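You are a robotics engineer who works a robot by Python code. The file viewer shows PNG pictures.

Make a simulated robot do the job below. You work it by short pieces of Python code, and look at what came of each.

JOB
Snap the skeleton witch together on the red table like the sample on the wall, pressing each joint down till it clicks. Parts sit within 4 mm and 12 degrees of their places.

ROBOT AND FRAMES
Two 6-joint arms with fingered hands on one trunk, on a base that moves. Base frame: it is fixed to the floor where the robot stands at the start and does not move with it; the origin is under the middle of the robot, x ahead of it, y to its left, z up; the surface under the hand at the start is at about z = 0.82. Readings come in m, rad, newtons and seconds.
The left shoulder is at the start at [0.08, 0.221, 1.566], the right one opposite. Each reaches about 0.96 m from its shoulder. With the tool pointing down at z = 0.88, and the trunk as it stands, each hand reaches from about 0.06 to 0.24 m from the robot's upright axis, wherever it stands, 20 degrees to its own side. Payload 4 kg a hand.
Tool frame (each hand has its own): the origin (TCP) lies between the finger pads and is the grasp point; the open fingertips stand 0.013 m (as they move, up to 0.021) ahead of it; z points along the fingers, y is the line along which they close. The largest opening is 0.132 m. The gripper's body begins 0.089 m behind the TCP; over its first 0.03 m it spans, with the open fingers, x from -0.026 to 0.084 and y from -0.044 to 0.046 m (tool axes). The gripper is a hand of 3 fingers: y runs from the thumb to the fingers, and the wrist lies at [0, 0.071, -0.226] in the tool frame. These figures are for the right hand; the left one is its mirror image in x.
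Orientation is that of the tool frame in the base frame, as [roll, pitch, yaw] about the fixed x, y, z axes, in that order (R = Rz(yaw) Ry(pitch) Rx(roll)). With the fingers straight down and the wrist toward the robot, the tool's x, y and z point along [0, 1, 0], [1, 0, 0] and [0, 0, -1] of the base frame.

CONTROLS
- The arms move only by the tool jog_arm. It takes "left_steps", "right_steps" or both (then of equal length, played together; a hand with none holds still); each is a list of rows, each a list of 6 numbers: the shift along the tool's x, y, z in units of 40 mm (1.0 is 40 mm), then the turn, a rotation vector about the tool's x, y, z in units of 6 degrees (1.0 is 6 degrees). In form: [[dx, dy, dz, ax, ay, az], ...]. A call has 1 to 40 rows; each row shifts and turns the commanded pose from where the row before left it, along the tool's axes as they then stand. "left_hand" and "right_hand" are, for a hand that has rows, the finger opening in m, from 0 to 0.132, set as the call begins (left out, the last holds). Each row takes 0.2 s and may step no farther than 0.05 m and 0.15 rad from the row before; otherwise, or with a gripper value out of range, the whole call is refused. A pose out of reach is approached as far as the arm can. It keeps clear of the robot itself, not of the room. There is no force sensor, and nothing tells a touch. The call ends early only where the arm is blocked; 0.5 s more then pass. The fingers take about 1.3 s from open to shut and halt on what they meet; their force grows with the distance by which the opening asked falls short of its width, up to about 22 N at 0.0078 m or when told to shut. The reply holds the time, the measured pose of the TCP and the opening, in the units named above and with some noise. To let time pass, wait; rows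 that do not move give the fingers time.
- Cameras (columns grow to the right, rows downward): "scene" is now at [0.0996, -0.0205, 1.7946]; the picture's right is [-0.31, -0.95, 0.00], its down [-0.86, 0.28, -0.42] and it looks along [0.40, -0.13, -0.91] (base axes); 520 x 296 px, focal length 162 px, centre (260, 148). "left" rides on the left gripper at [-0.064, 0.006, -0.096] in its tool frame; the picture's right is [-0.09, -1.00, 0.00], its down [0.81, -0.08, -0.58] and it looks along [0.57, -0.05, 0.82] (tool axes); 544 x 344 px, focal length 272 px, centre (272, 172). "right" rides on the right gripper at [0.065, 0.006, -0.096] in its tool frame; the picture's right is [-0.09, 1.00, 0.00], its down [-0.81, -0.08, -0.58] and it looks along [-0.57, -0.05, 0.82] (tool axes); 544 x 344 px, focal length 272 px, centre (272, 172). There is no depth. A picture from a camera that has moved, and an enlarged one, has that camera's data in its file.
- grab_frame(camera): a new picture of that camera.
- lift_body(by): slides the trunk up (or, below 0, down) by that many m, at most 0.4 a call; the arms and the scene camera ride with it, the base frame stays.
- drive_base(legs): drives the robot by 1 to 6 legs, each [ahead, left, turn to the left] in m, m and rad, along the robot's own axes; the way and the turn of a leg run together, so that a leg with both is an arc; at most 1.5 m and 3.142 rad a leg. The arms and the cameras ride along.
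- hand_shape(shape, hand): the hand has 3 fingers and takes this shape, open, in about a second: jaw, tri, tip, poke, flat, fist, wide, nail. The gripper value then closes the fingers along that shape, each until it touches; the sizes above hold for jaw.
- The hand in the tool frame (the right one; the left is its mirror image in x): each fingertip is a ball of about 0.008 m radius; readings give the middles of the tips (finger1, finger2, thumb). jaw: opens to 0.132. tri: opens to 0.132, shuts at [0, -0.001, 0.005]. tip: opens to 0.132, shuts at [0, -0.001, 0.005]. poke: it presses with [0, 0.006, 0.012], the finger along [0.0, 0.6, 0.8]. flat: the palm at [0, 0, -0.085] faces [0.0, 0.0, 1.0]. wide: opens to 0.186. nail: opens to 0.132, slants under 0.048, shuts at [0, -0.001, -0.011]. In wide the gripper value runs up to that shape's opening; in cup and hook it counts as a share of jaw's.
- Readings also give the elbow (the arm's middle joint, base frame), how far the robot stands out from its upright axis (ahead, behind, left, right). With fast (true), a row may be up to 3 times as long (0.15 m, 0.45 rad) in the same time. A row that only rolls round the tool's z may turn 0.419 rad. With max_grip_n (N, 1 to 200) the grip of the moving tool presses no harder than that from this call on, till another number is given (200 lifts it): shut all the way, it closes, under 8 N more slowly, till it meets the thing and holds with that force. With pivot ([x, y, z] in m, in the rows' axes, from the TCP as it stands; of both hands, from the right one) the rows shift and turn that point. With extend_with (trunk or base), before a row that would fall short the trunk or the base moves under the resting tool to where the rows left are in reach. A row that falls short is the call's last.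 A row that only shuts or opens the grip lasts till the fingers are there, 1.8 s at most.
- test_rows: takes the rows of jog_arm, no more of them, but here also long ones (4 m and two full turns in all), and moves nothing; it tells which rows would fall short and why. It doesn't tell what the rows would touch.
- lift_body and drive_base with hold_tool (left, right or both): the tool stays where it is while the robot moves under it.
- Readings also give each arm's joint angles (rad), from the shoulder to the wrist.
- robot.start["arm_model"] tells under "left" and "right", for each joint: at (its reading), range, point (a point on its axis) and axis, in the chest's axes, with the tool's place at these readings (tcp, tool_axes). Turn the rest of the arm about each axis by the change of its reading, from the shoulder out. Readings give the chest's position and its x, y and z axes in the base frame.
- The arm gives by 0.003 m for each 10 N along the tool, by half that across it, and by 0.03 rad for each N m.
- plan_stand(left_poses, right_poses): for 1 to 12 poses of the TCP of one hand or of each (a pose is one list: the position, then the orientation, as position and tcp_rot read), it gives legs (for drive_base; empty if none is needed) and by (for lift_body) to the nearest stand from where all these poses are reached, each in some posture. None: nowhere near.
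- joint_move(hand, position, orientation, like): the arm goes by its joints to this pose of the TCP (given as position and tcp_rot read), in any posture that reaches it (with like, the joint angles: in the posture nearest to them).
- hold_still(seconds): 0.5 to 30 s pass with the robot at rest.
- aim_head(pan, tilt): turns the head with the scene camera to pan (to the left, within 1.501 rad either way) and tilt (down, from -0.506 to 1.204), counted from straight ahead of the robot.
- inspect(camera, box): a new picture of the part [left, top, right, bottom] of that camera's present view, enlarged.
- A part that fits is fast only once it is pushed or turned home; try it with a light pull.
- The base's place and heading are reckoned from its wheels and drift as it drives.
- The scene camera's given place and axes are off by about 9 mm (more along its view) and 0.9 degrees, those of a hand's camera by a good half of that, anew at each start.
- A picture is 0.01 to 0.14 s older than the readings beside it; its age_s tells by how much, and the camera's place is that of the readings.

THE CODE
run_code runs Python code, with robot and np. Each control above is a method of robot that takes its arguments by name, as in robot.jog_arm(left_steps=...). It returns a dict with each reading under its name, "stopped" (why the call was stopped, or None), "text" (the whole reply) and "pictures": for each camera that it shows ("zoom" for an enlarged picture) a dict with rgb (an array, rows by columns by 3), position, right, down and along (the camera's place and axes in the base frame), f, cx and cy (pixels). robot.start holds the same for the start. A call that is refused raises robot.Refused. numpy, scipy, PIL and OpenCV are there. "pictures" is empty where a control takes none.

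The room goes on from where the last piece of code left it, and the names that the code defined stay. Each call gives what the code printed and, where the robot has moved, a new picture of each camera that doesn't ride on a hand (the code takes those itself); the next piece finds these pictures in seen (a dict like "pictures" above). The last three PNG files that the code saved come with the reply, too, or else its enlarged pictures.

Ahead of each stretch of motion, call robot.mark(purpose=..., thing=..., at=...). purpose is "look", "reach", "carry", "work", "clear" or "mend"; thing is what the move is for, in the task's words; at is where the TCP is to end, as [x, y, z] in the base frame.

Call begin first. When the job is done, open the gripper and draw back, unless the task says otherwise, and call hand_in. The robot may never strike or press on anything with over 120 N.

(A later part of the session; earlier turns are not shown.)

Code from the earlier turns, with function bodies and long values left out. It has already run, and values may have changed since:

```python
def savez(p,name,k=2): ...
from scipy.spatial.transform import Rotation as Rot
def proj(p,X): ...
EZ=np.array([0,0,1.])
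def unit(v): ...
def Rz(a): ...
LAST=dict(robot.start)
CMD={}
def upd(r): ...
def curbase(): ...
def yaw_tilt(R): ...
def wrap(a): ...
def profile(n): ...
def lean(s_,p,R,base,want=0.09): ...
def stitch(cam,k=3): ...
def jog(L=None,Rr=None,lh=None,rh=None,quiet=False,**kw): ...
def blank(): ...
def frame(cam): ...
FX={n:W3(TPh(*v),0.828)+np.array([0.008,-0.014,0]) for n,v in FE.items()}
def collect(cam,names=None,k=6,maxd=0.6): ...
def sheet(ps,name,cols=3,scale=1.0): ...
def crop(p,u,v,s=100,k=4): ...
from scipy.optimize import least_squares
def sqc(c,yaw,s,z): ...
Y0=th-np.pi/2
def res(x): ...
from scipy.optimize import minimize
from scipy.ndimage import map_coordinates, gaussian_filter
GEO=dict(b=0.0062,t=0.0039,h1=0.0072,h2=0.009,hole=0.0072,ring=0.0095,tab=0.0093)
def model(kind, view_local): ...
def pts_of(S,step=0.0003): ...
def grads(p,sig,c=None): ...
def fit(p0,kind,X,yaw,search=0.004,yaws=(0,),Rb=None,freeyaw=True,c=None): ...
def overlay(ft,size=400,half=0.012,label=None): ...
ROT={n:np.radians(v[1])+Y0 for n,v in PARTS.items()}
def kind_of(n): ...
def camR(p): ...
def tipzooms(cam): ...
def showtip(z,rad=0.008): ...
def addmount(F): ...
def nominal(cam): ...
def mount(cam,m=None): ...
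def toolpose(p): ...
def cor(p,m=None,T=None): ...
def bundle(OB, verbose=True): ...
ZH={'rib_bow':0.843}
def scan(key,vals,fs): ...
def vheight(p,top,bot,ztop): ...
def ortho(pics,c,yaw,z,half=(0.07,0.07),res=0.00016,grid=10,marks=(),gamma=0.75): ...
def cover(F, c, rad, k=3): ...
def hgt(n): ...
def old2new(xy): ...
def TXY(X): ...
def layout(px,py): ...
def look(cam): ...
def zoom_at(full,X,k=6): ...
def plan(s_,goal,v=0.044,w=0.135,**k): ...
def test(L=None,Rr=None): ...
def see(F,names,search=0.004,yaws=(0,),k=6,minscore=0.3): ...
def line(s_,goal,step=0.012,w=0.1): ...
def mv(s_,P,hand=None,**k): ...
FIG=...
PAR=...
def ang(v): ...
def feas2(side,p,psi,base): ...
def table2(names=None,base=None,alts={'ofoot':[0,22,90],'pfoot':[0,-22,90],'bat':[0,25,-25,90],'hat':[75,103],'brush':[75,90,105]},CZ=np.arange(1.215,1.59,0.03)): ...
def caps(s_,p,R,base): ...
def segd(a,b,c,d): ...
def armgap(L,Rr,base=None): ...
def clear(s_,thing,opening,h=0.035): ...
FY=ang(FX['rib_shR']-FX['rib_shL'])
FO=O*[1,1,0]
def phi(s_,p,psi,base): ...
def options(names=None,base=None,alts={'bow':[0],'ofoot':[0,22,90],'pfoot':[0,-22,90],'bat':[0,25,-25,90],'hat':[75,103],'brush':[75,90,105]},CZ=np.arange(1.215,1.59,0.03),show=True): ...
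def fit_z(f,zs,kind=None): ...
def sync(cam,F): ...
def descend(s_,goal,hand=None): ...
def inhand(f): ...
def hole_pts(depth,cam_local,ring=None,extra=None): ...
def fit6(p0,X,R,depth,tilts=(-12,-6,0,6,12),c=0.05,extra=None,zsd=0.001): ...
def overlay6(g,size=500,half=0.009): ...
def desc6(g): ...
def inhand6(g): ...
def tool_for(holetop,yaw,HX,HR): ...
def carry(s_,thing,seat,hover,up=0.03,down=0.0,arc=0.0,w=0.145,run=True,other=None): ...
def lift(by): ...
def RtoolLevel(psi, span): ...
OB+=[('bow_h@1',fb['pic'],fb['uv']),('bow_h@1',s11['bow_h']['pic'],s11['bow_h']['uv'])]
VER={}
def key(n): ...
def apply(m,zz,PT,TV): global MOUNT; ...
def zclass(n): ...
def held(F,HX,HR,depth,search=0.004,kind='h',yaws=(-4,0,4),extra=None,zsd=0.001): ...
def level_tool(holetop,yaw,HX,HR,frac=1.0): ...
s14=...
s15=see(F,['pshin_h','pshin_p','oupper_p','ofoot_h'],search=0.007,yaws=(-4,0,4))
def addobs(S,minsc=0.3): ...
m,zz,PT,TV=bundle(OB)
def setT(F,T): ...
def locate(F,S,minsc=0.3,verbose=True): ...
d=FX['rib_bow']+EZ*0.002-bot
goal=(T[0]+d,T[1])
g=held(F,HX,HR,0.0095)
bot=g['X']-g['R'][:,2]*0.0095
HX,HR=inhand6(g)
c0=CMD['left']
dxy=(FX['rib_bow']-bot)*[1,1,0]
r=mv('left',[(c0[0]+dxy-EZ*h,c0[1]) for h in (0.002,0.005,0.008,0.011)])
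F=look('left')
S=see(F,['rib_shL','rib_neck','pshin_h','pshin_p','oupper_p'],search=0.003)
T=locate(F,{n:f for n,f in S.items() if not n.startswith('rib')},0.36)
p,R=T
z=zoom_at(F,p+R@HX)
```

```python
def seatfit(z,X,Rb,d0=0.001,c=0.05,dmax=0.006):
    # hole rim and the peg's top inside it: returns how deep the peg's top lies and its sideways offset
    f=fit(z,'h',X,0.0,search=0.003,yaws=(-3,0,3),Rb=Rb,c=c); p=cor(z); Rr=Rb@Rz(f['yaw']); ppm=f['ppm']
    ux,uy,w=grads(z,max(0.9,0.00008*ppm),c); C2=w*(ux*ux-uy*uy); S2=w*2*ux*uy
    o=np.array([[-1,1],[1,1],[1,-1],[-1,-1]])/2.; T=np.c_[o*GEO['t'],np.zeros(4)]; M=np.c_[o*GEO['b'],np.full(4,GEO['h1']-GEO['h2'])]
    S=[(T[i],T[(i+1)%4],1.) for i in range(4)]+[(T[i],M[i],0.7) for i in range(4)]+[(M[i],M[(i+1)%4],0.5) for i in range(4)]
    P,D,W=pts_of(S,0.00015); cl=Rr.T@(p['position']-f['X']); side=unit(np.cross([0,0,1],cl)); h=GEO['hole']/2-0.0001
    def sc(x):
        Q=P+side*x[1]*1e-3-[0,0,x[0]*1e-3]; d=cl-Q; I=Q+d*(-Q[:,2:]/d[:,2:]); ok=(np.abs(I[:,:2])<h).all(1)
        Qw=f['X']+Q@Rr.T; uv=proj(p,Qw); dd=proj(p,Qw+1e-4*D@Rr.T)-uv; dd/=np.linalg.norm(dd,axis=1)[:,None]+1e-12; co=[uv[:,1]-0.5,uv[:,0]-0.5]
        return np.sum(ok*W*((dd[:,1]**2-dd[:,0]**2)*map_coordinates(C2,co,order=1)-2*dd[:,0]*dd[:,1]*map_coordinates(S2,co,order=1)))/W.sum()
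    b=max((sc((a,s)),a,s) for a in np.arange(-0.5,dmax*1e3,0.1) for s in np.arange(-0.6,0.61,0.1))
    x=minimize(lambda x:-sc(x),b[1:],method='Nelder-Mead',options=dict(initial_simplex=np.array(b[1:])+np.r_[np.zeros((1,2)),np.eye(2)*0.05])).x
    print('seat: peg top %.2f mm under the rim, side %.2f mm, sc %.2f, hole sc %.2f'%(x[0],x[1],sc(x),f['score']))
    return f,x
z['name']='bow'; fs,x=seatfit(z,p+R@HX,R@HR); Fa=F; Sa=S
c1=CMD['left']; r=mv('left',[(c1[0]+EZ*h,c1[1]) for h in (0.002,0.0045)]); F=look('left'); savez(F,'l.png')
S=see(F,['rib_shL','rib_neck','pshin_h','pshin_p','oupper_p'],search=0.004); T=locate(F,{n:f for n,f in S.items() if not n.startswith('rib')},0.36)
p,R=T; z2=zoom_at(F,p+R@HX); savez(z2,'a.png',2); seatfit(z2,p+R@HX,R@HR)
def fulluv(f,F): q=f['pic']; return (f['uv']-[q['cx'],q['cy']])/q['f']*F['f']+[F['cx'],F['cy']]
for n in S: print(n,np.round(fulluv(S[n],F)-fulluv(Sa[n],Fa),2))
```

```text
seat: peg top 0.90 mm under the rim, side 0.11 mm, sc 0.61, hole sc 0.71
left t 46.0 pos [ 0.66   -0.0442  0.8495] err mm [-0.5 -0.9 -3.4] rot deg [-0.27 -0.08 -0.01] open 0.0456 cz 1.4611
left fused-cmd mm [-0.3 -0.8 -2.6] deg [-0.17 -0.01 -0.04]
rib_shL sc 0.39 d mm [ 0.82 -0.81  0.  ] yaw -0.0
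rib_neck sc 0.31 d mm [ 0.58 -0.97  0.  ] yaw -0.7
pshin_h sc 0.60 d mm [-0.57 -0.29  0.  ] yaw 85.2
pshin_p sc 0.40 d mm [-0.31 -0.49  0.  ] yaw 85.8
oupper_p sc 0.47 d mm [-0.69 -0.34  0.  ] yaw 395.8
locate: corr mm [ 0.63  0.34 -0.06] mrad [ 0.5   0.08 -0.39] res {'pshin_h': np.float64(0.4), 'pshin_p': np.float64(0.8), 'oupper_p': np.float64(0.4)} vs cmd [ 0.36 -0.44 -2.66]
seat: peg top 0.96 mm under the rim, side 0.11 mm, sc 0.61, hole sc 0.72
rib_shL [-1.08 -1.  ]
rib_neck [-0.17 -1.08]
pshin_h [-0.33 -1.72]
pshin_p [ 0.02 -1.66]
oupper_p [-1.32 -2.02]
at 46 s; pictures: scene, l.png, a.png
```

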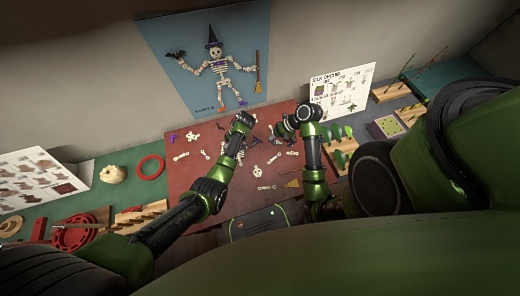

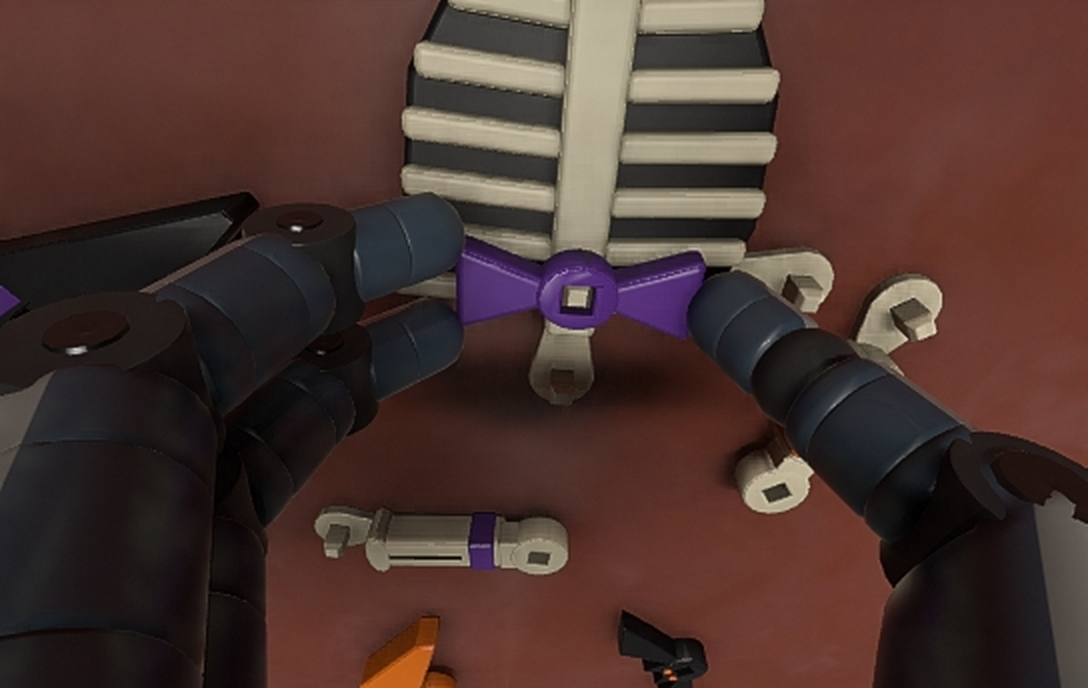

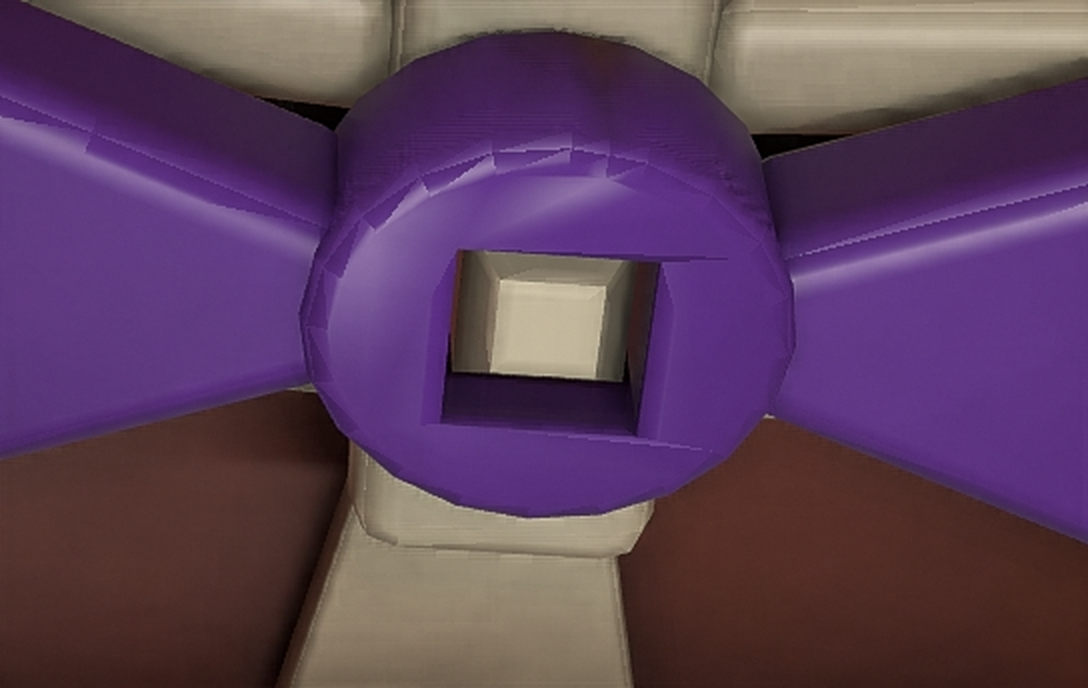

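```python
print(robot.grab_frame(camera='left')['text'])
F2_=frame('left'); print(F2_['position']-F['position'],F2_['age_s'],F['age_s'])
r=upd(robot.hold_still(seconds=0.5)); print(r['time_s'],r['left_position'],r['left_fingertips'])
F=look('left'); savez(F,'l.png')
S=see(F,['rib_shL','rib_neck','pshin_h','pshin_p','oupper_p'],search=0.004); T=locate(F,{n:f for n,f in S.items() if not n.startswith('rib')},0.36)
p,R=T; z2=zoom_at(F,p+R@HX); savez(z2,'a.png',2); seatfit(z2,p+R@HX,R@HR)
for n in S: print(n,np.round(fulluv(S[n],F)-fulluv(Sa[n],Fa),2))
```

```text
taken
[0. 0. 0.] 0.021 0.021
46.5 [0.66, -0.0439, 0.8498] [[-0.0121, 0.0254, 0.0051], [0.0119, 0.0259, 0.0046], [0.0, -0.0385, 0.0033]]
left fused-cmd mm [-0.3 -0.5 -2.3] deg [-0.13  0.03  0.  ]
rib_shL sc 0.38 d mm [ 1.14 -0.31  0.  ] yaw 0.1
rib_neck sc 0.31 d mm [ 0.9  -0.68  0.  ] yaw -0.4
pshin_h sc 0.59 d mm [-0.76 -0.19  0.  ] yaw 85.2
pshin_p sc 0.41 d mm [-0.83 -0.09  0.  ] yaw 85.4
oupper_p sc 0.46 d mm [-0.74 -0.28  0.  ] yaw 395.8
locate: corr mm [0.65 0.21 0.11] mrad [-0.04  0.01  0.03] res {'pshin_h': np.float64(0.2), 'pshin_p': np.float64(0.2), 'oupper_p': np.float64(0.1)} vs cmd [ 0.4  -0.3  -2.18]
seat: peg top 0.94 mm under the rim, side 0.10 mm, sc 0.61, hole sc 0.72
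rib_shL [-0.92 -0.81]
rib_neck [-0.07 -0.98]
pshin_h [-0.75 -2.19]
pshin_p [-0.16 -2.45]
oupper_p [-2.29 -2.34]
at 47 s; pictures: scene, l.png, a.png
```

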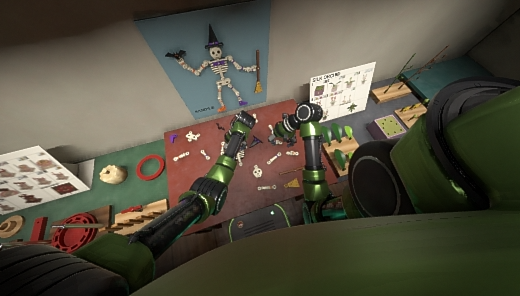

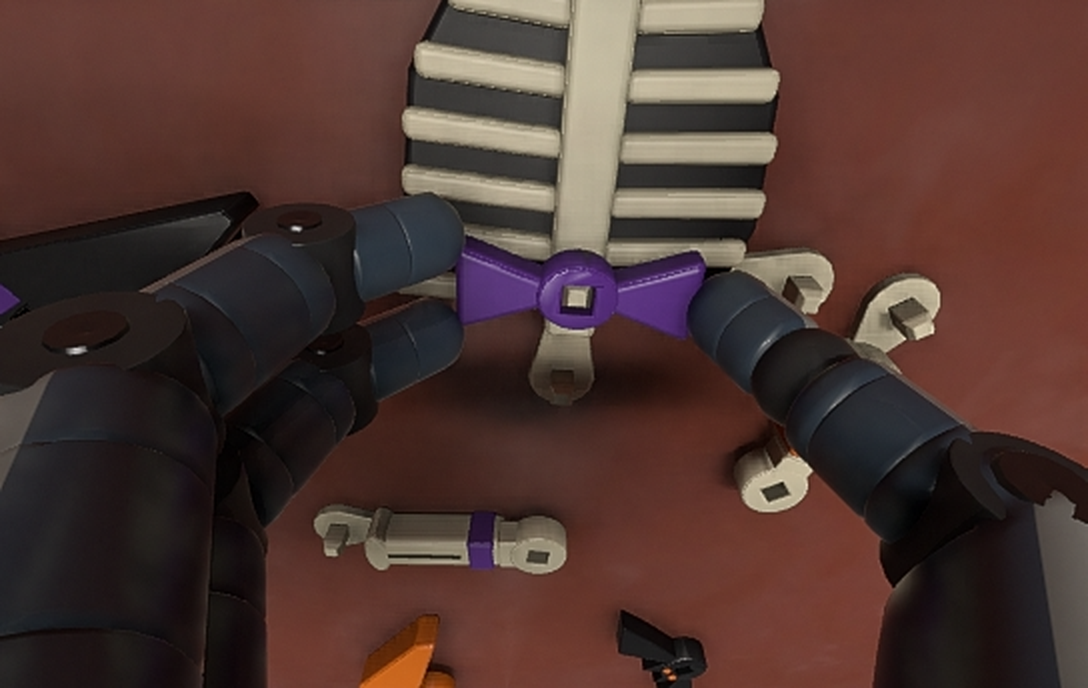

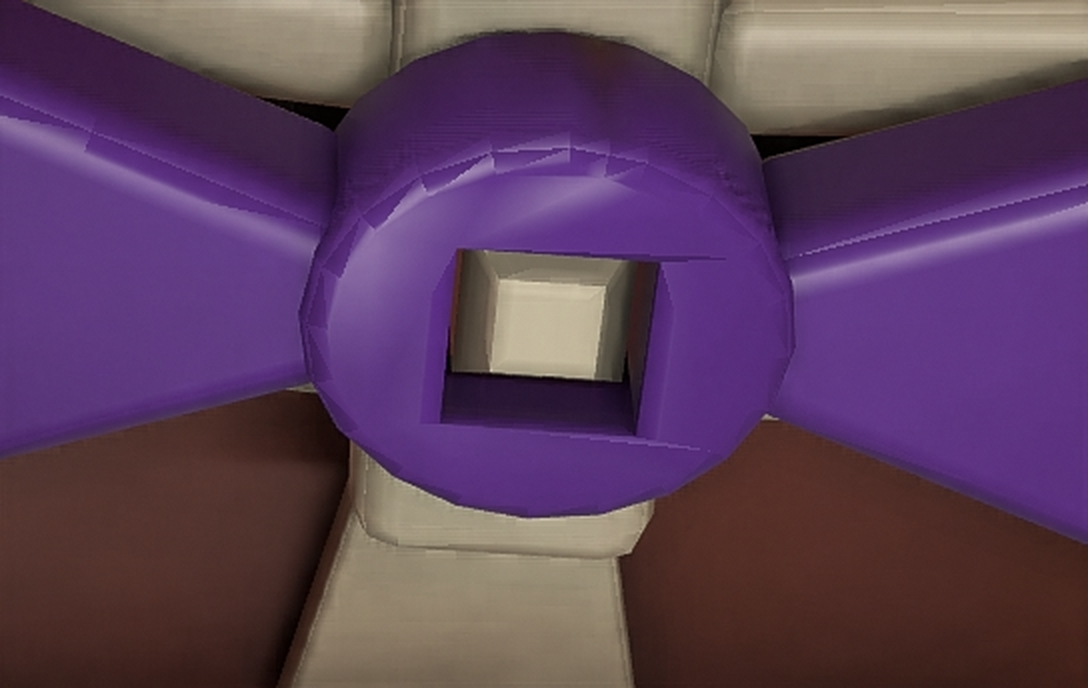

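```python
c2=CMD['left']; r=mv('left',[(c2[0]+EZ*h,c2[1]) for h in (0.0015,0.003,0.003)]); F=look('left'); savez(F,'l.png')
S=see(F,['rib_shL','rib_neck','pshin_h','pshin_p','oupper_p'],search=0.005); T=locate(F,{n:f for n,f in S.items() if not n.startswith('rib')},0.36)
p,R=T; z2=zoom_at(F,p+R@HX); savez(z2,'a.png',2); seatfit(z2,p+R@HX,R@HR)
for n in S: print(n,np.round(fulluv(S[n],F)-fulluv(Sa[n],Fa),2))
```

```text
left t 47.3 pos [ 0.6595 -0.043   0.8545] err mm [-1.   0.3 -1.4] rot deg [-0.18  0.01  0.05] open 0.0456 cz 1.4612
left fused-cmd mm [-1.2  0.1 -1.6] deg [-0.13  0.02  0.03]
rib_shL sc 0.26 d mm [3.28 2.1  0.  ] yaw 1.9
rib_neck sc 0.24 d mm [ 4.71 -0.67  0.  ] yaw -3.8
pshin_h sc 0.59 d mm [-0.99  0.62  0.  ] yaw 85.3
pshin_p sc 0.40 d mm [-0.62  0.67  0.  ] yaw 85.9
oupper_p sc 0.47 d mm [-0.8   0.19  0.  ] yaw 395.8
locate: corr mm [ 0.45 -0.44  0.33] mrad [ 0.41 -0.02 -0.42] res {'pshin_h': np.float64(0.6), 'pshin_p': np.float64(0.9), 'oupper_p': np.float64(0.3)} vs cmd [-0.78 -0.37 -1.24]
seat: peg top 0.65 mm under the rim, side 0.15 mm, sc 0.62, hole sc 0.71
rib_shL [-0.46  0.25]
rib_neck [0.41 1.45]
pshin_h [-0.14 -6.58]
pshin_p [ 2.61 -6.36]
oupper_p [-7.28 -4.84]
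at 47 s; pictures: scene, l.png, a.png
```

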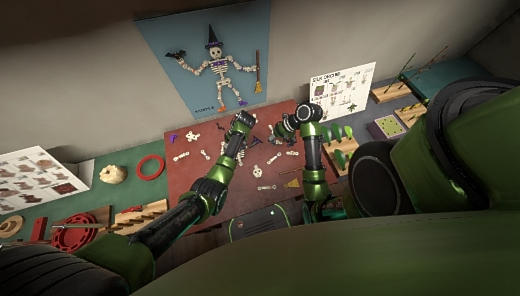

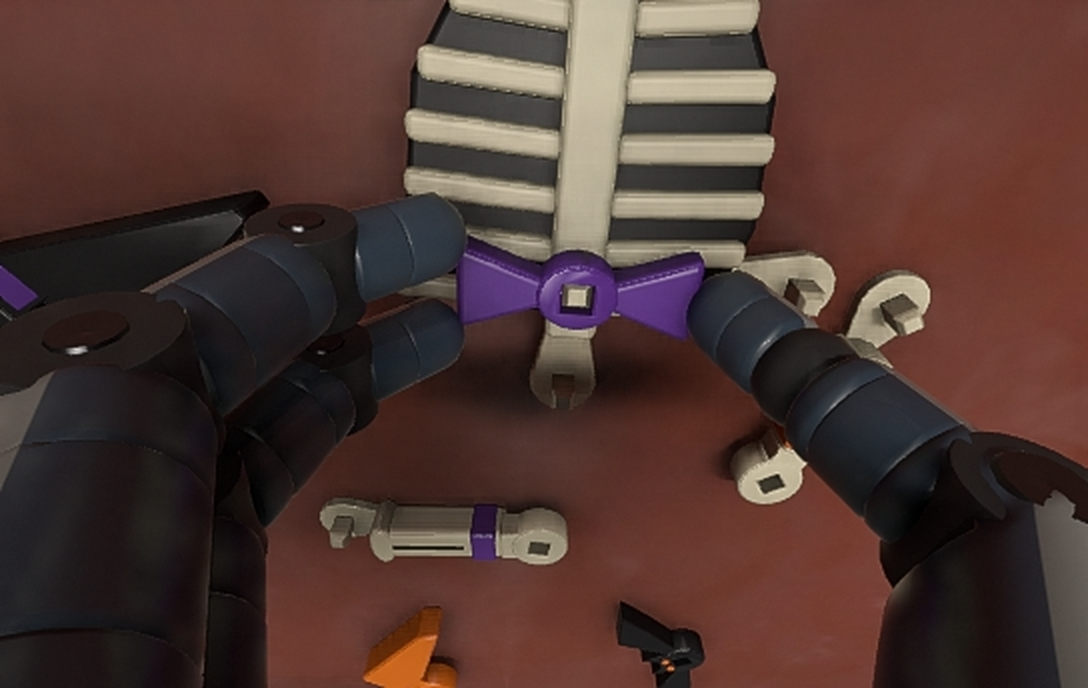

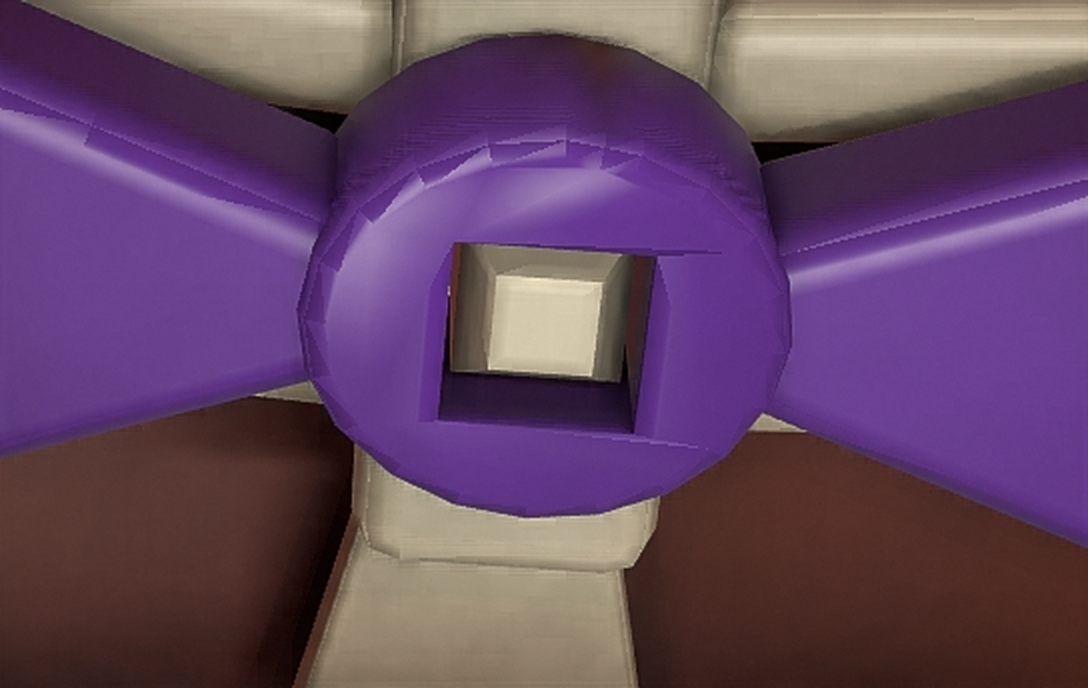

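```python
r=mv('left',[(c1[0]+EZ*h,c1[1]) for h in (0.004,0.001,-0.001,-0.001)]); F=look('left')
p,R=F['T']; z2=zoom_at(F,p+R@HX); seatfit(z2,p+R@HX,R@HR)
r=clear('left','bow tie',0.06,0.035); F=look('left'); savez(F,'l.png')
VER['rib']=2
S=see(F,['rib_shL','rib_shR','rib_neck','pshin_h','pshin_p','oupper_p','oupper_h','ofoot_h'],search=0.004)
z2=zoom_at(F,FX['rib_bow']); savez(z2,'a.png',2); seatfit(z2,FX['rib_bow']+EZ*0.001,Rz(FY)); sheet([overlay(f,250) for f in S.values()],'b.png',4)
```

```text
left t 48.1 pos [ 0.659  -0.0447  0.8499] err mm [-1.5 -1.4  2.5] rot deg [-0.24  0.02  0.05] open 0.046 cz 1.4611
left fused-cmd mm [-1.5 -1.8  2.3] deg [-0.22  0.01  0.04]
seat: peg top 0.89 mm under the rim, side 0.10 mm, sc 0.62, hole sc 0.73
left t 54.5 pos [ 0.6591 -0.044   0.8805] err mm [-1.4 -0.7 -1.9] rot deg [ 0.04 -0.06  0.04] open 0.0602 cz 1.462
left fused-cmd mm [-1.  -0.5 -1.7] deg [ 0.02 -0.04  0.  ]
rib_shL sc 0.44 d mm [-0.51 -1.19  0.  ] yaw -0.2
rib_shR sc 0.07 d mm [ 5.14 -0.    0.  ] yaw -1.0
rib_neck sc 0.40 d mm [-0.65 -1.12  0.  ] yaw -0.3
pshin_h sc 0.62 d mm [-1.6  -0.21  0.  ] yaw 84.9
pshin_p sc 0.41 d mm [-1.43 -0.12  0.  ] yaw 85.5
oupper_p sc 0.43 d mm [-1.25 -0.46  0.  ] yaw 395.7
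oupper_h sc 0.67 d mm [-1.45 -0.45  0.  ] yaw 395.8
ofoot_h sc 0.59 d mm [-2.23 -0.01  0.  ] yaw 53.7
seat: peg top 0.45 mm under the rim, side 0.14 mm, sc 0.56, hole sc 0.73
at 55 s; pictures: scene, l.png, a.png, b.png
```

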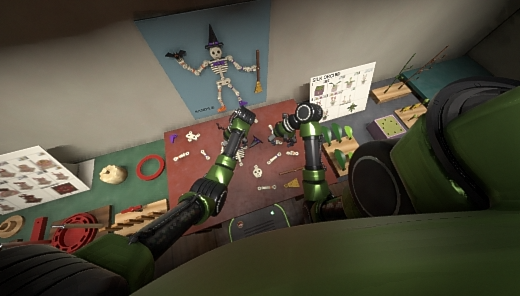

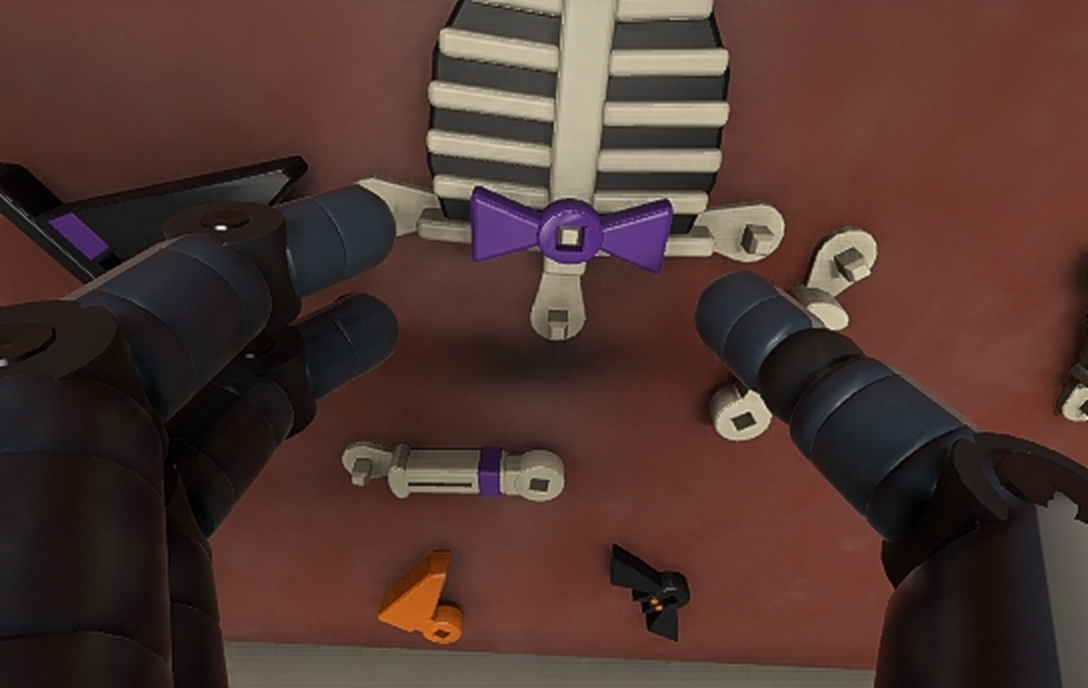

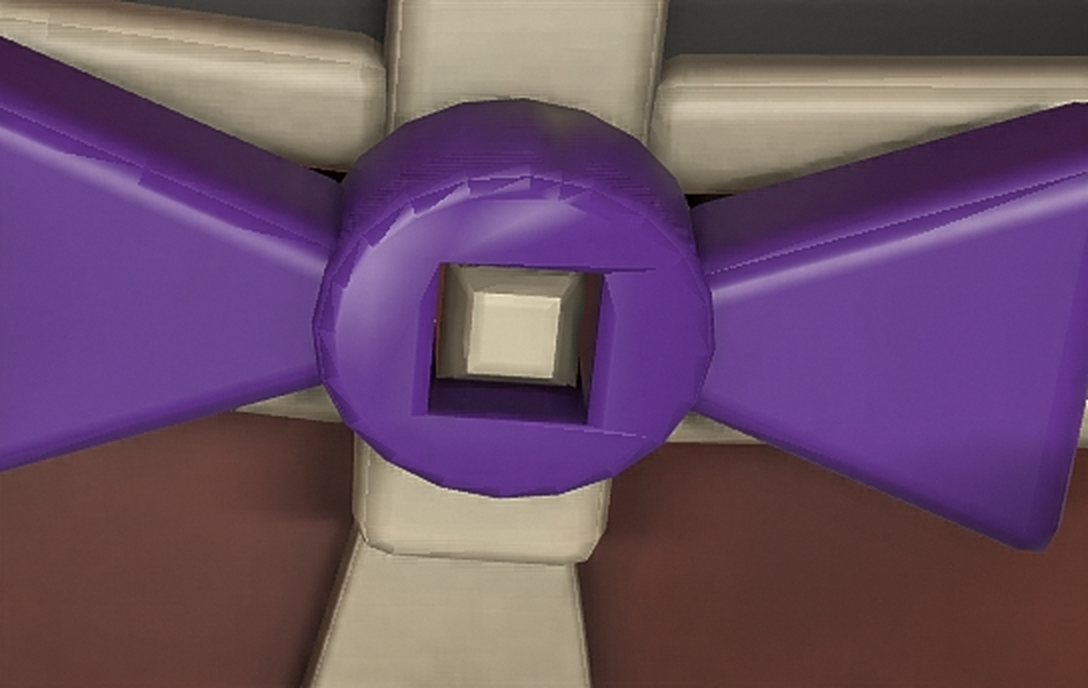

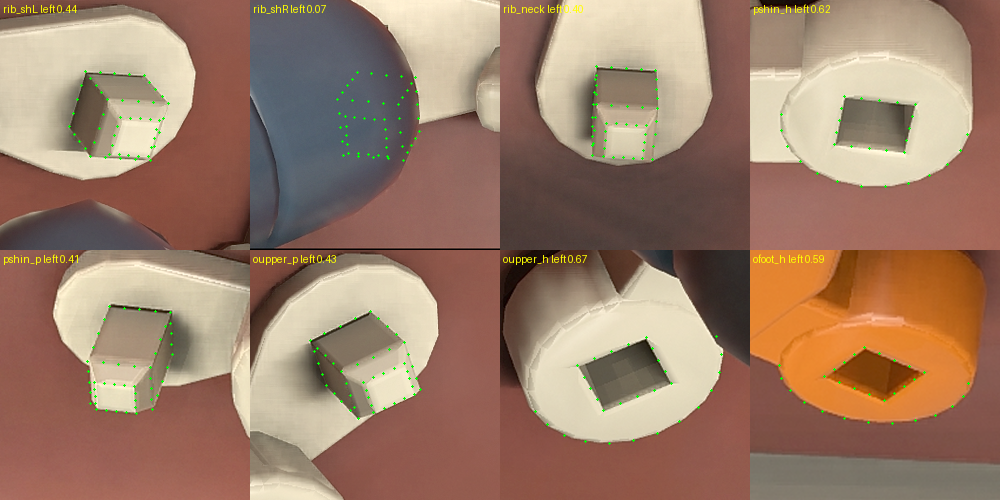

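```python
addobs({n:f for n,f in S.items() if n!='rib_shR'},0.38); m,zz,PT,TV=bundle(OB); apply(m,zz,PT,TV); CMD['left']=TV['left',LAST['time_s']]
DONE=['rib','bow']; FIG['rib_shL']=(-53.9,0); FIG['rib_shR']=(53.9,0); FIG['rib_neck']=(0,31.9); FIG['rib_spine']=(0,-91.8)
def figfit(pts):
    # pts: name -> measured point; updates the figure's pose and all of its pegs
    global FO,FY
    A=np.array([FIG[n] for n in pts])/1000; B=np.array([v[:2] for v in pts.values()])
    if len(pts)>1:
        a=A-A.mean(0); b=B-B.mean(0); FY=np.arctan2(np.sum(a[:,0]*b[:,1]-a[:,1]*b[:,0]),np.sum(a*b))
    FO=np.r_[B.mean(0)-Rz(FY)[:2,:2]@A.mean(0),0]
    for n in FIG:
        if n.split('_')[0] in DONE: FX[n]=np.r_[(FO+Rz(FY)@np.r_[FIG[n],0]/1000)[:2],ZH['rib_bow' if n=='rib_bow' else 'peg']]
    for n in DONE: ROT[n]=FY
    print('figure at',np.round(TXY(FO)*1e3,1),'yaw %.2f'%np.degrees(wrap(FY-Y0)),{n:np.round((v-FX[n])[:2]*1e3,2).tolist() for n,v in pts.items()})
figfit({n:FX[n] for n in('rib_shL','rib_neck')})
ZT=0.8214; ZG=0.8352
def grasp_pose(n,go,ax,span=0.027,z=None):
    p=FX[n+'_h']+Rz(ROT[n])@np.r_[go,0]/1000; p[2]=z or ZG; return p,RtoolLevel(ROT[n]+np.radians(ax),span)
def boneaxis(n): v=np.array(FIG[n+'_p'])-FIG[PAR[n]]; return unit(v),np.degrees(ang(v))
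def setrot(n):
    v=np.array(FIG[n+'_p'])-FIG[PAR[n]]; w_=FX[n+'_p']-FX[n+'_h']; ROT[n]=ang(w_)-ang(v); print(n,'len %.2f (fig %.2f) rot %.2f'%(np.linalg.norm(w_[:2])*1e3,np.linalg.norm(v),np.degrees(wrap(ROT[n]-Y0))))
setrot('oupper'); u,a=boneaxis('oupper'); Gg=grasp_pose('oupper',u*26.5,a+180)
def reach(s_,thing,Gg,opening,h=0.035,other=None,oh=None,run=True,**k):
    robot.mark(purpose='reach',thing=thing,at=[float(x) for x in Gg[0]])
    ph=Gg[0]+EZ*h; Rh,tl=lean(s_,ph,Gg[1],curbase(),0.04); P=plan(s_,(ph,Rh),w=0.145,**k)
    L,Rr=(P,other) if s_=='left' else (other,P); print('gap %.3f'%armgap(L,Rr),'lean',tl,'max tilt',round(max(np.degrees(np.linalg.norm(yaw_tilt(R)[1])) for p,R in P)))
    if run and test(L,Rr):
        return jog(L,Rr,**({'lh':opening,'rh':oh} if s_=='left' else {'rh':opening,'lh':oh}))
    return P
r=reach('left','orange upper arm',Gg,0.03); F=look('left'); savez(F,'l.png')
S=see(F,['oupper_h','oupper_p','rib_shL','rib_neck','pupper_h','pshin_h'],search=0.004); sheet([overlay(f,250) for f in S.values()],'a.png',6)
sheet([ortho(cover(F,Gg[0],0.04),FX['oupper_h']+Rz(ROT['oupper'])@np.r_[u*30,0]/1000,ROT['oupper']+np.radians(a),0.8335,(0.05,0.03),0.0001)],'b.png',1)
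```

```text
left [ 8.51 -0.21  6.71] [0.21 0.1  0.11] sd [0.31 0.3  0.72] [0.07 0.09 0.1 ]
right [  0.65  -2.62 -11.87] [0.1  0.16 0.17] sd [0.73 0.54 0.97] [0.12 0.13 0.12]
{'bow_h': (0.8302, 0.9), 'ofoot_h': (0.8334, 18.8), 'peg': (0.833, 0.8), 'rib_bow': (0.8439, 0.8), 'ring': (0.8341, 0.8), 'skull_h': (0.8392, 0.8)}
rms mm 0.03441246715210455 tips 0.7152769532460961 view rms 0.3554797041556404 0.015516209385339813
[('oupper_p', 'right', 6.2, [0.08, -0.1]), ('rib_neck', 'right', 6.2, [-0.08, 0.09]), ('rib_shR', 'left', 8.4, [0.01, 0.1]), ('rib_bow', 'left', 6.2, [0.1, -0.02])]
figure at [-139.2  651.9] yaw -0.13 {'rib_shL': [0.01, -0.02], 'rib_neck': [-0.01, 0.02]}
oupper len 59.24 (fig 59.78) rot 35.61
left rows 5 min margin 0.07 max dq 0.14 zmin 0.870 wall 0.159 qend [-0.45  0.33  0.    1.28 -0.65 -1.69 -1.49]
gap 0.063 lean 0.0 max tilt 3
left t 56.1 pos [0.7212 0.02   0.8727] err mm [ 0.6 -1.1  2.5] rot deg [0.1  0.21 0.07] open 0.0292 cz 1.462
left fused-cmd mm [ 1.1 -1.6  2.5] deg [0.11 0.17 0.01]
oupper_h sc 0.61 d mm [ 0.72 -0.26  0.  ] yaw 395.9
oupper_p sc 0.41 d mm [ 0.58 -0.07  0.  ] yaw 395.8
rib_shL sc 0.44 d mm [ 0.63 -0.17  0.  ] yaw -0.1
rib_neck sc 0.09 d mm [-4.27 -1.75  0.  ] yaw 4.0
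pshin_h sc 0.63 d mm [ 0.68 -0.35  0.  ] yaw 85.0
at 56 s; pictures: scene, l.png, a.png, b.png
```

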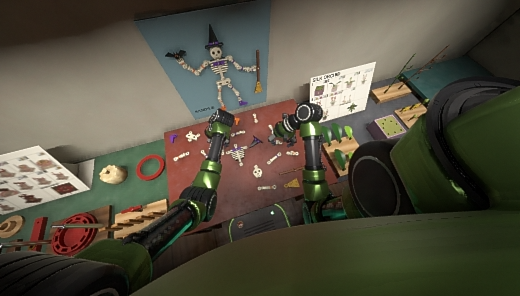

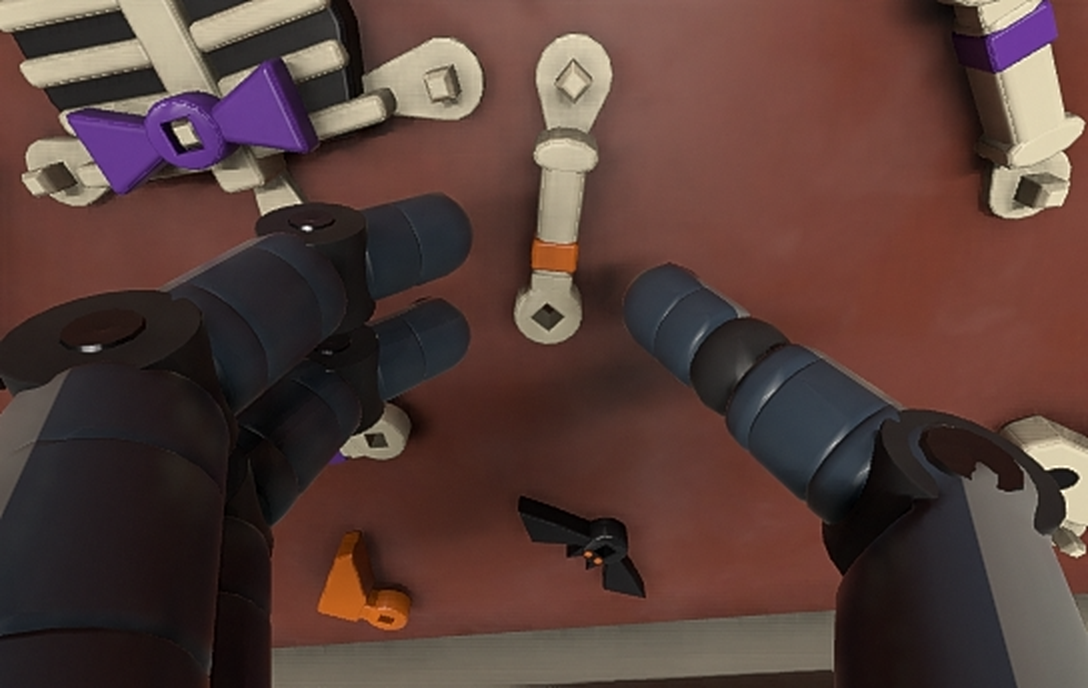

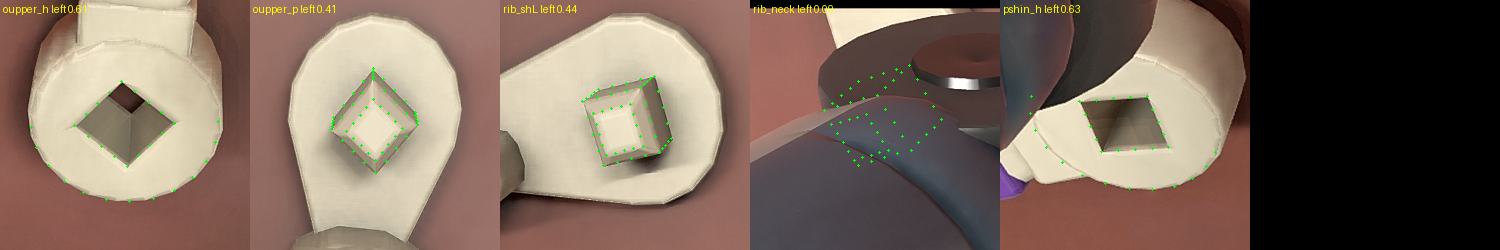

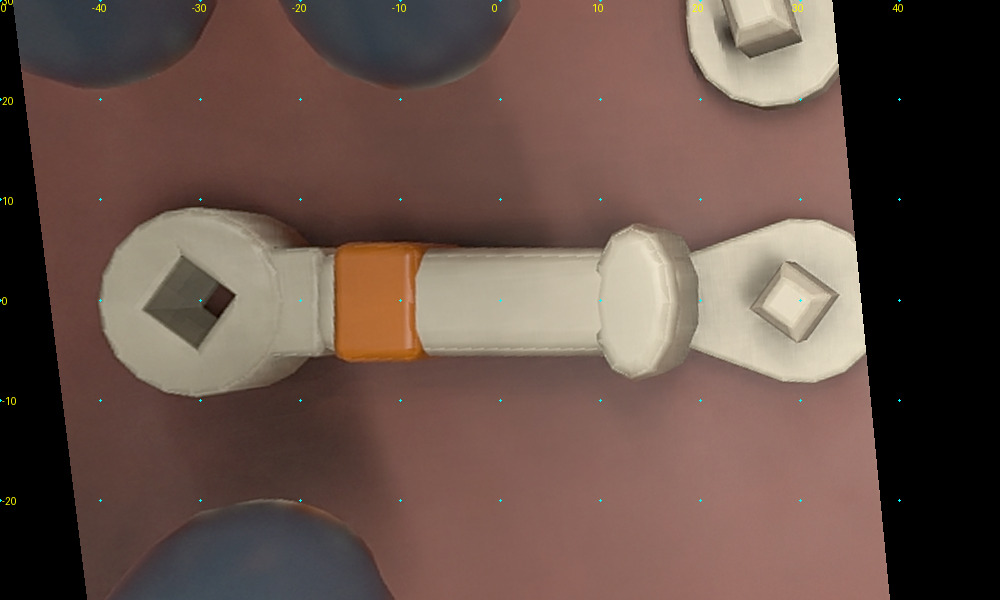

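```python
del S['rib_neck']; addobs(S,0.38); T=locate(F,S); CMD['left']=T
Gg=grasp_pose('oupper',u*26,a+180)
r=descend('left',Gg,hand=0.022); F=look('left'); S=see(F,['oupper_h','oupper_p','rib_shL','pshin_h'],search=0.003); T=locate(F,S); print('TCP z',T[0][2])
```

```text
locate: corr mm [-0.57  0.11 -0.25] mrad [-0.01  0.04  0.24] res {'oupper_h': np.float64(0.5), 'oupper_p': np.float64(0.6), 'rib_shL': np.float64(0.5), 'pshin_h': np.float64(0.2)} vs cmd [ 0.56 -1.44  2.21]
left t 57.2 pos [0.7209 0.022  0.8355] err mm [-0.1  1.2  0.3] rot deg [-0.12 -0.34  0.18] open 0.0233 cz 1.4621
left fused-cmd mm [0.5 1.4 0.4] deg [-0.12 -0.28  0.14]
oupper_h sc 0.56 d mm [ 0.3  -0.05  0.  ] yaw 396.1
oupper_p sc 0.41 d mm [0.07 0.1  0.  ] yaw 395.9
rib_shL sc 0.43 d mm [ 0.2  -0.02  0.  ] yaw -0.1
pshin_h sc 0.62 d mm [ 0.43 -0.23  0.  ] yaw 85.1
locate: corr mm [-0.11 -0.1  -0.24] mrad [ 0.13  0.07 -0.25] res {'oupper_h': np.float64(0.4), 'oupper_p': np.float64(1.1), 'rib_shL': np.float64(0.7), 'pshin_h': np.float64(0.3)} vs cmd [0.4  1.29 0.17]
TCP z 0.8353708870126678
at 57 s; pictures: scene, 361_zoom.png, 362_zoom.png, 363_zoom.png
```

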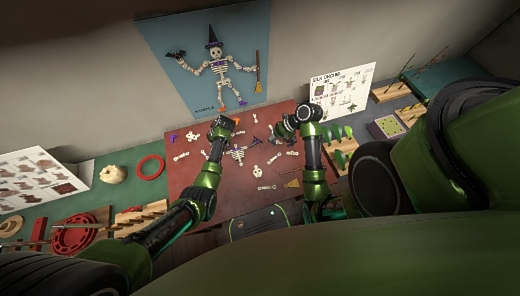

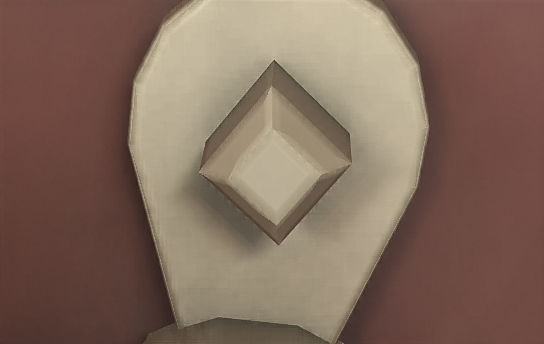

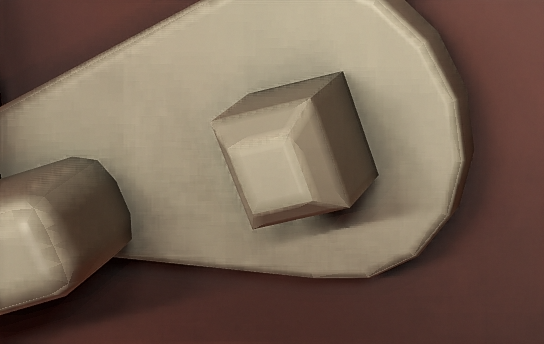

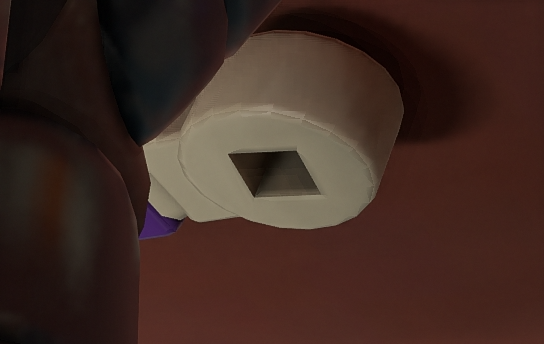

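```python
OFF={}
def measure_off(n):
    OFF[n]=Rz(ROT[n]).T@(FX[n+'_p']-FX[n+'_h']); OFF[n][2]=ZH['peg']-ZH.get(zclass(n+'_h'),ZH['ring']); print('peg offset',np.round(OFF[n]*1e3,2))
def ringsegs(cl):
    a=np.linspace(0,2*np.pi,25); C=np.c_[np.cos(a),np.sin(a),0*a]*0.0091+[0,0,-0.0005]
    return [(C[i],C[i+1],0.3) for i in range(24) if (C[i]+C[i+1])[:2]@cl[:2]<0]
def heldpart(F,HX,HR,off=None,depth=0.0095,ring=True,search=0.003,c=0.06,zsd=0.0007,yaws=(-4,0,4),tsd=8):
    p,R=F['T']; X=p+R@HX; Rp=R@HR; zh=zoom_at(F,X); zh['name']='held'
    fh=fit(zh,'hr' if ring else 'h',X,0.0,search=search,yaws=yaws,Rb=Rp,c=c); X=fh['X']; Rp0=Rp; Rp=Rp@Rz(fh['yaw']); pics=[zh]; fp=None
    if off is not None:
        zp=zoom_at(F,X+Rp@off)
        if zp is not None:
            zp['name']='held peg'; fp=fit(zp,'p',X+Rp@off,0.0,search=0.004,Rb=Rp,c=c)
            if fp['score']>0.3: 
                pics.append(zp); w_=Rp0.T@(fp['X']-X); Rp=Rp0@Rz(ang(w_)-ang(off))
            else: print('peg not seen',fp['score'])
    qs=[cor(z) for z in pics]; C=qs[0]['position']; ppm=fh['ppm']; vd=unit(X-C); e1=unit(np.cross(vd,qs[0]['down'])); E=np.c_[e1,np.cross(vd,e1),vd]
    G_=[]
    for sig in (0.00016*ppm,0.00006*ppm):
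        G_.append([])
        for z in pics: ux,uy,w=grads(z,max(sig,0.9),c); G_[-1].append((w*(ux*ux-uy*uy),w*2*ux*uy))
    def pose(x): return X+E@(x[:3]*1e-3),Rp@Rot.from_rotvec(x[3:]).as_matrix()
    def models(x):
        Xp,Rr=pose(x); cl=Rr.T@(C-Xp); M=[hole_pts(depth,cl,extra=ringsegs(cl) if ring else None)]
        if len(pics)>1: P,D,W=pts_of(model('p',unit(cl-off)),0.00025); M.append((P+off,D,W))
        return M
    def sc(x,lv,M):
        Xp,Rr=pose(x); t=0
        for q,(P,D,W),(C2,S2) in zip(qs,M,G_[lv]):
            Q=Xp+P@Rr.T; uv=proj(q,Q); d=proj(q,Q+1e-4*D@Rr.T)-uv; L=np.linalg.norm(d,axis=1); d/=L[:,None]+1e-12; co=[uv[:,1]-0.5,uv[:,0]-0.5]
            t+=np.sum(W*L/(1e-4*ppm)*((d[:,1]**2-d[:,0]**2)*map_coordinates(C2,co,order=1)-2*d[:,0]*d[:,1]*map_coordinates(S2,co,order=1)))/130
        return t-0.004*(x[2]*1e-3/zsd)**2-0.004*np.sum((np.degrees(x[3:5])/tsd)**2)
    # natural parameters: keep both features on their rays
    best=None; ax=unit(off*[1,1,0]) if off is not None else np.array([1.,0,0]); ay=np.cross([0,0,1],ax)
    def seed(roll,dz):
        x=np.r_[0,0,dz,ax*np.radians(roll)]
        if len(pics)>1:
            def rr(y):
                Xp,Rr=pose(np.r_[x[:3],x[3:]+ay*y[0]+EZ*y[1]]); return proj(qs[1],Xp+Rr@off)-fp['uv']
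            y=least_squares(rr,[0,0],x_scale=0.01).x; x[3:]+=ay*y[0]+EZ*y[1]
        return x
    seeds=[seed(a,dz) for a in np.arange(-15,16,3.) for dz in (-1.5,-0.75,0,0.75,1.5)]
    seeds.sort(key=lambda x:-sc(x,0,models(x)))
    B=np.zeros((6,6)); B[0,0]=B[1,1]=0.08; x0=seeds[0]; B[2]=seed(np.degrees(x0[3:]@ax),x0[2]+0.4)-x0; B[3,3:]=ax*0.03; B[4,3:]=ay*(0.003 if len(pics)>1 else 0.03); B[5,5]=0.002 if len(pics)>1 else 0.02
    for x in seeds[:2]:
        for lv in (0,1):
            M=models(x); y=minimize(lambda y:-sc(x+y@B,lv,M),np.zeros(6),method='Nelder-Mead',options=dict(initial_simplex=np.r_[np.zeros((1,6)),np.eye(6)],xatol=0.03,fatol=1e-4,maxfev=700)).x; x=x+y@B
        v=sc(x,1,models(x))
        if best is None or v>best[0]: best=(v,x)
    Xp,Rr=pose(best[1]); g=dict(X=Xp,R=Rr,score=best[0],pic=zh,depth=depth,ppm=ppm,extra=ringsegs(Rr.T@(C-Xp)) if ring else None); desc6(g)
    g['views']=[overlay6(g,300,0.011)]
    if len(pics)>1: g['views'].append(overlay(dict(fp,X=Xp+Rr@off,Rb=Rr,yaw=0.0),300,0.009))
    return g
m,zz,PT,TV=bundle(OB,False); apply(m,zz,PT,TV); setrot('oupper'); measure_off('oupper')
p,R=T; HX,HR=R.T@(FX['oupper_h']-p),R.T@Rz(ROT['oupper']); print(np.round(HX*1e3,2))
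g0=heldpart(F,HX,HR,OFF['oupper'])
r=mv('left',[CMD['left']],hand=0.0,max_grip_n=12); print(r['left_fingertips']); F=look('left'); savez(F,'l.png'); S=see(F,['rib_shL','pshin_h','ofoot_h'],search=0.003); T=locate(F,S,0.4)
g=heldpart(F,HX,HR,OFF['oupper']); sheet(g0['views']+g['views'],'a.png',4)
```

```text
oupper len 59.31 (fig 59.78) rot 35.58
peg offset [-47.72 -35.22  -1.14]
[26.51  1.25  1.44]
sc 1.59 top(tool) [26.3   1.3   1.39] bottom(tool) [26.27  0.94 10.89] lean toward tool x,y deg [0.2 2.2] world z 0.8342 yaw 35.6
left t 58.6 pos [0.7216 0.022  0.8343] err mm [ 0.6  1.2 -0.9] rot deg [-0.12 -0.34  0.18] open 0.0106 cz 1.462
[[-0.0126, 0.0113, 0.0047], [0.0126, 0.0117, 0.0046], [0.0002, -0.0115, 0.0034]]
left fused-cmd mm [ 0.6  1.5 -0.6] deg [-0.09 -0.28  0.14]
rib_shL sc 0.41 d mm [ 0.38 -0.23  0.  ] yaw 0.0
pshin_h sc 0.39 d mm [ 0.75 -0.44  0.  ] yaw 84.9
locate: corr mm [-0.38  0.21 -0.04] mrad [ 0.   -0.   -0.01] res {'rib_shL': np.float64(0.0)} vs cmd [ 0.18  1.7  -0.65]
sc 1.60 top(tool) [26.22  1.26  0.17] bottom(tool) [26.24  0.5   9.64] lean toward tool x,y deg [-0.1  4.5] world z 0.8346 yaw 33.7
at 59 s; pictures: scene, l.png, a.png
```

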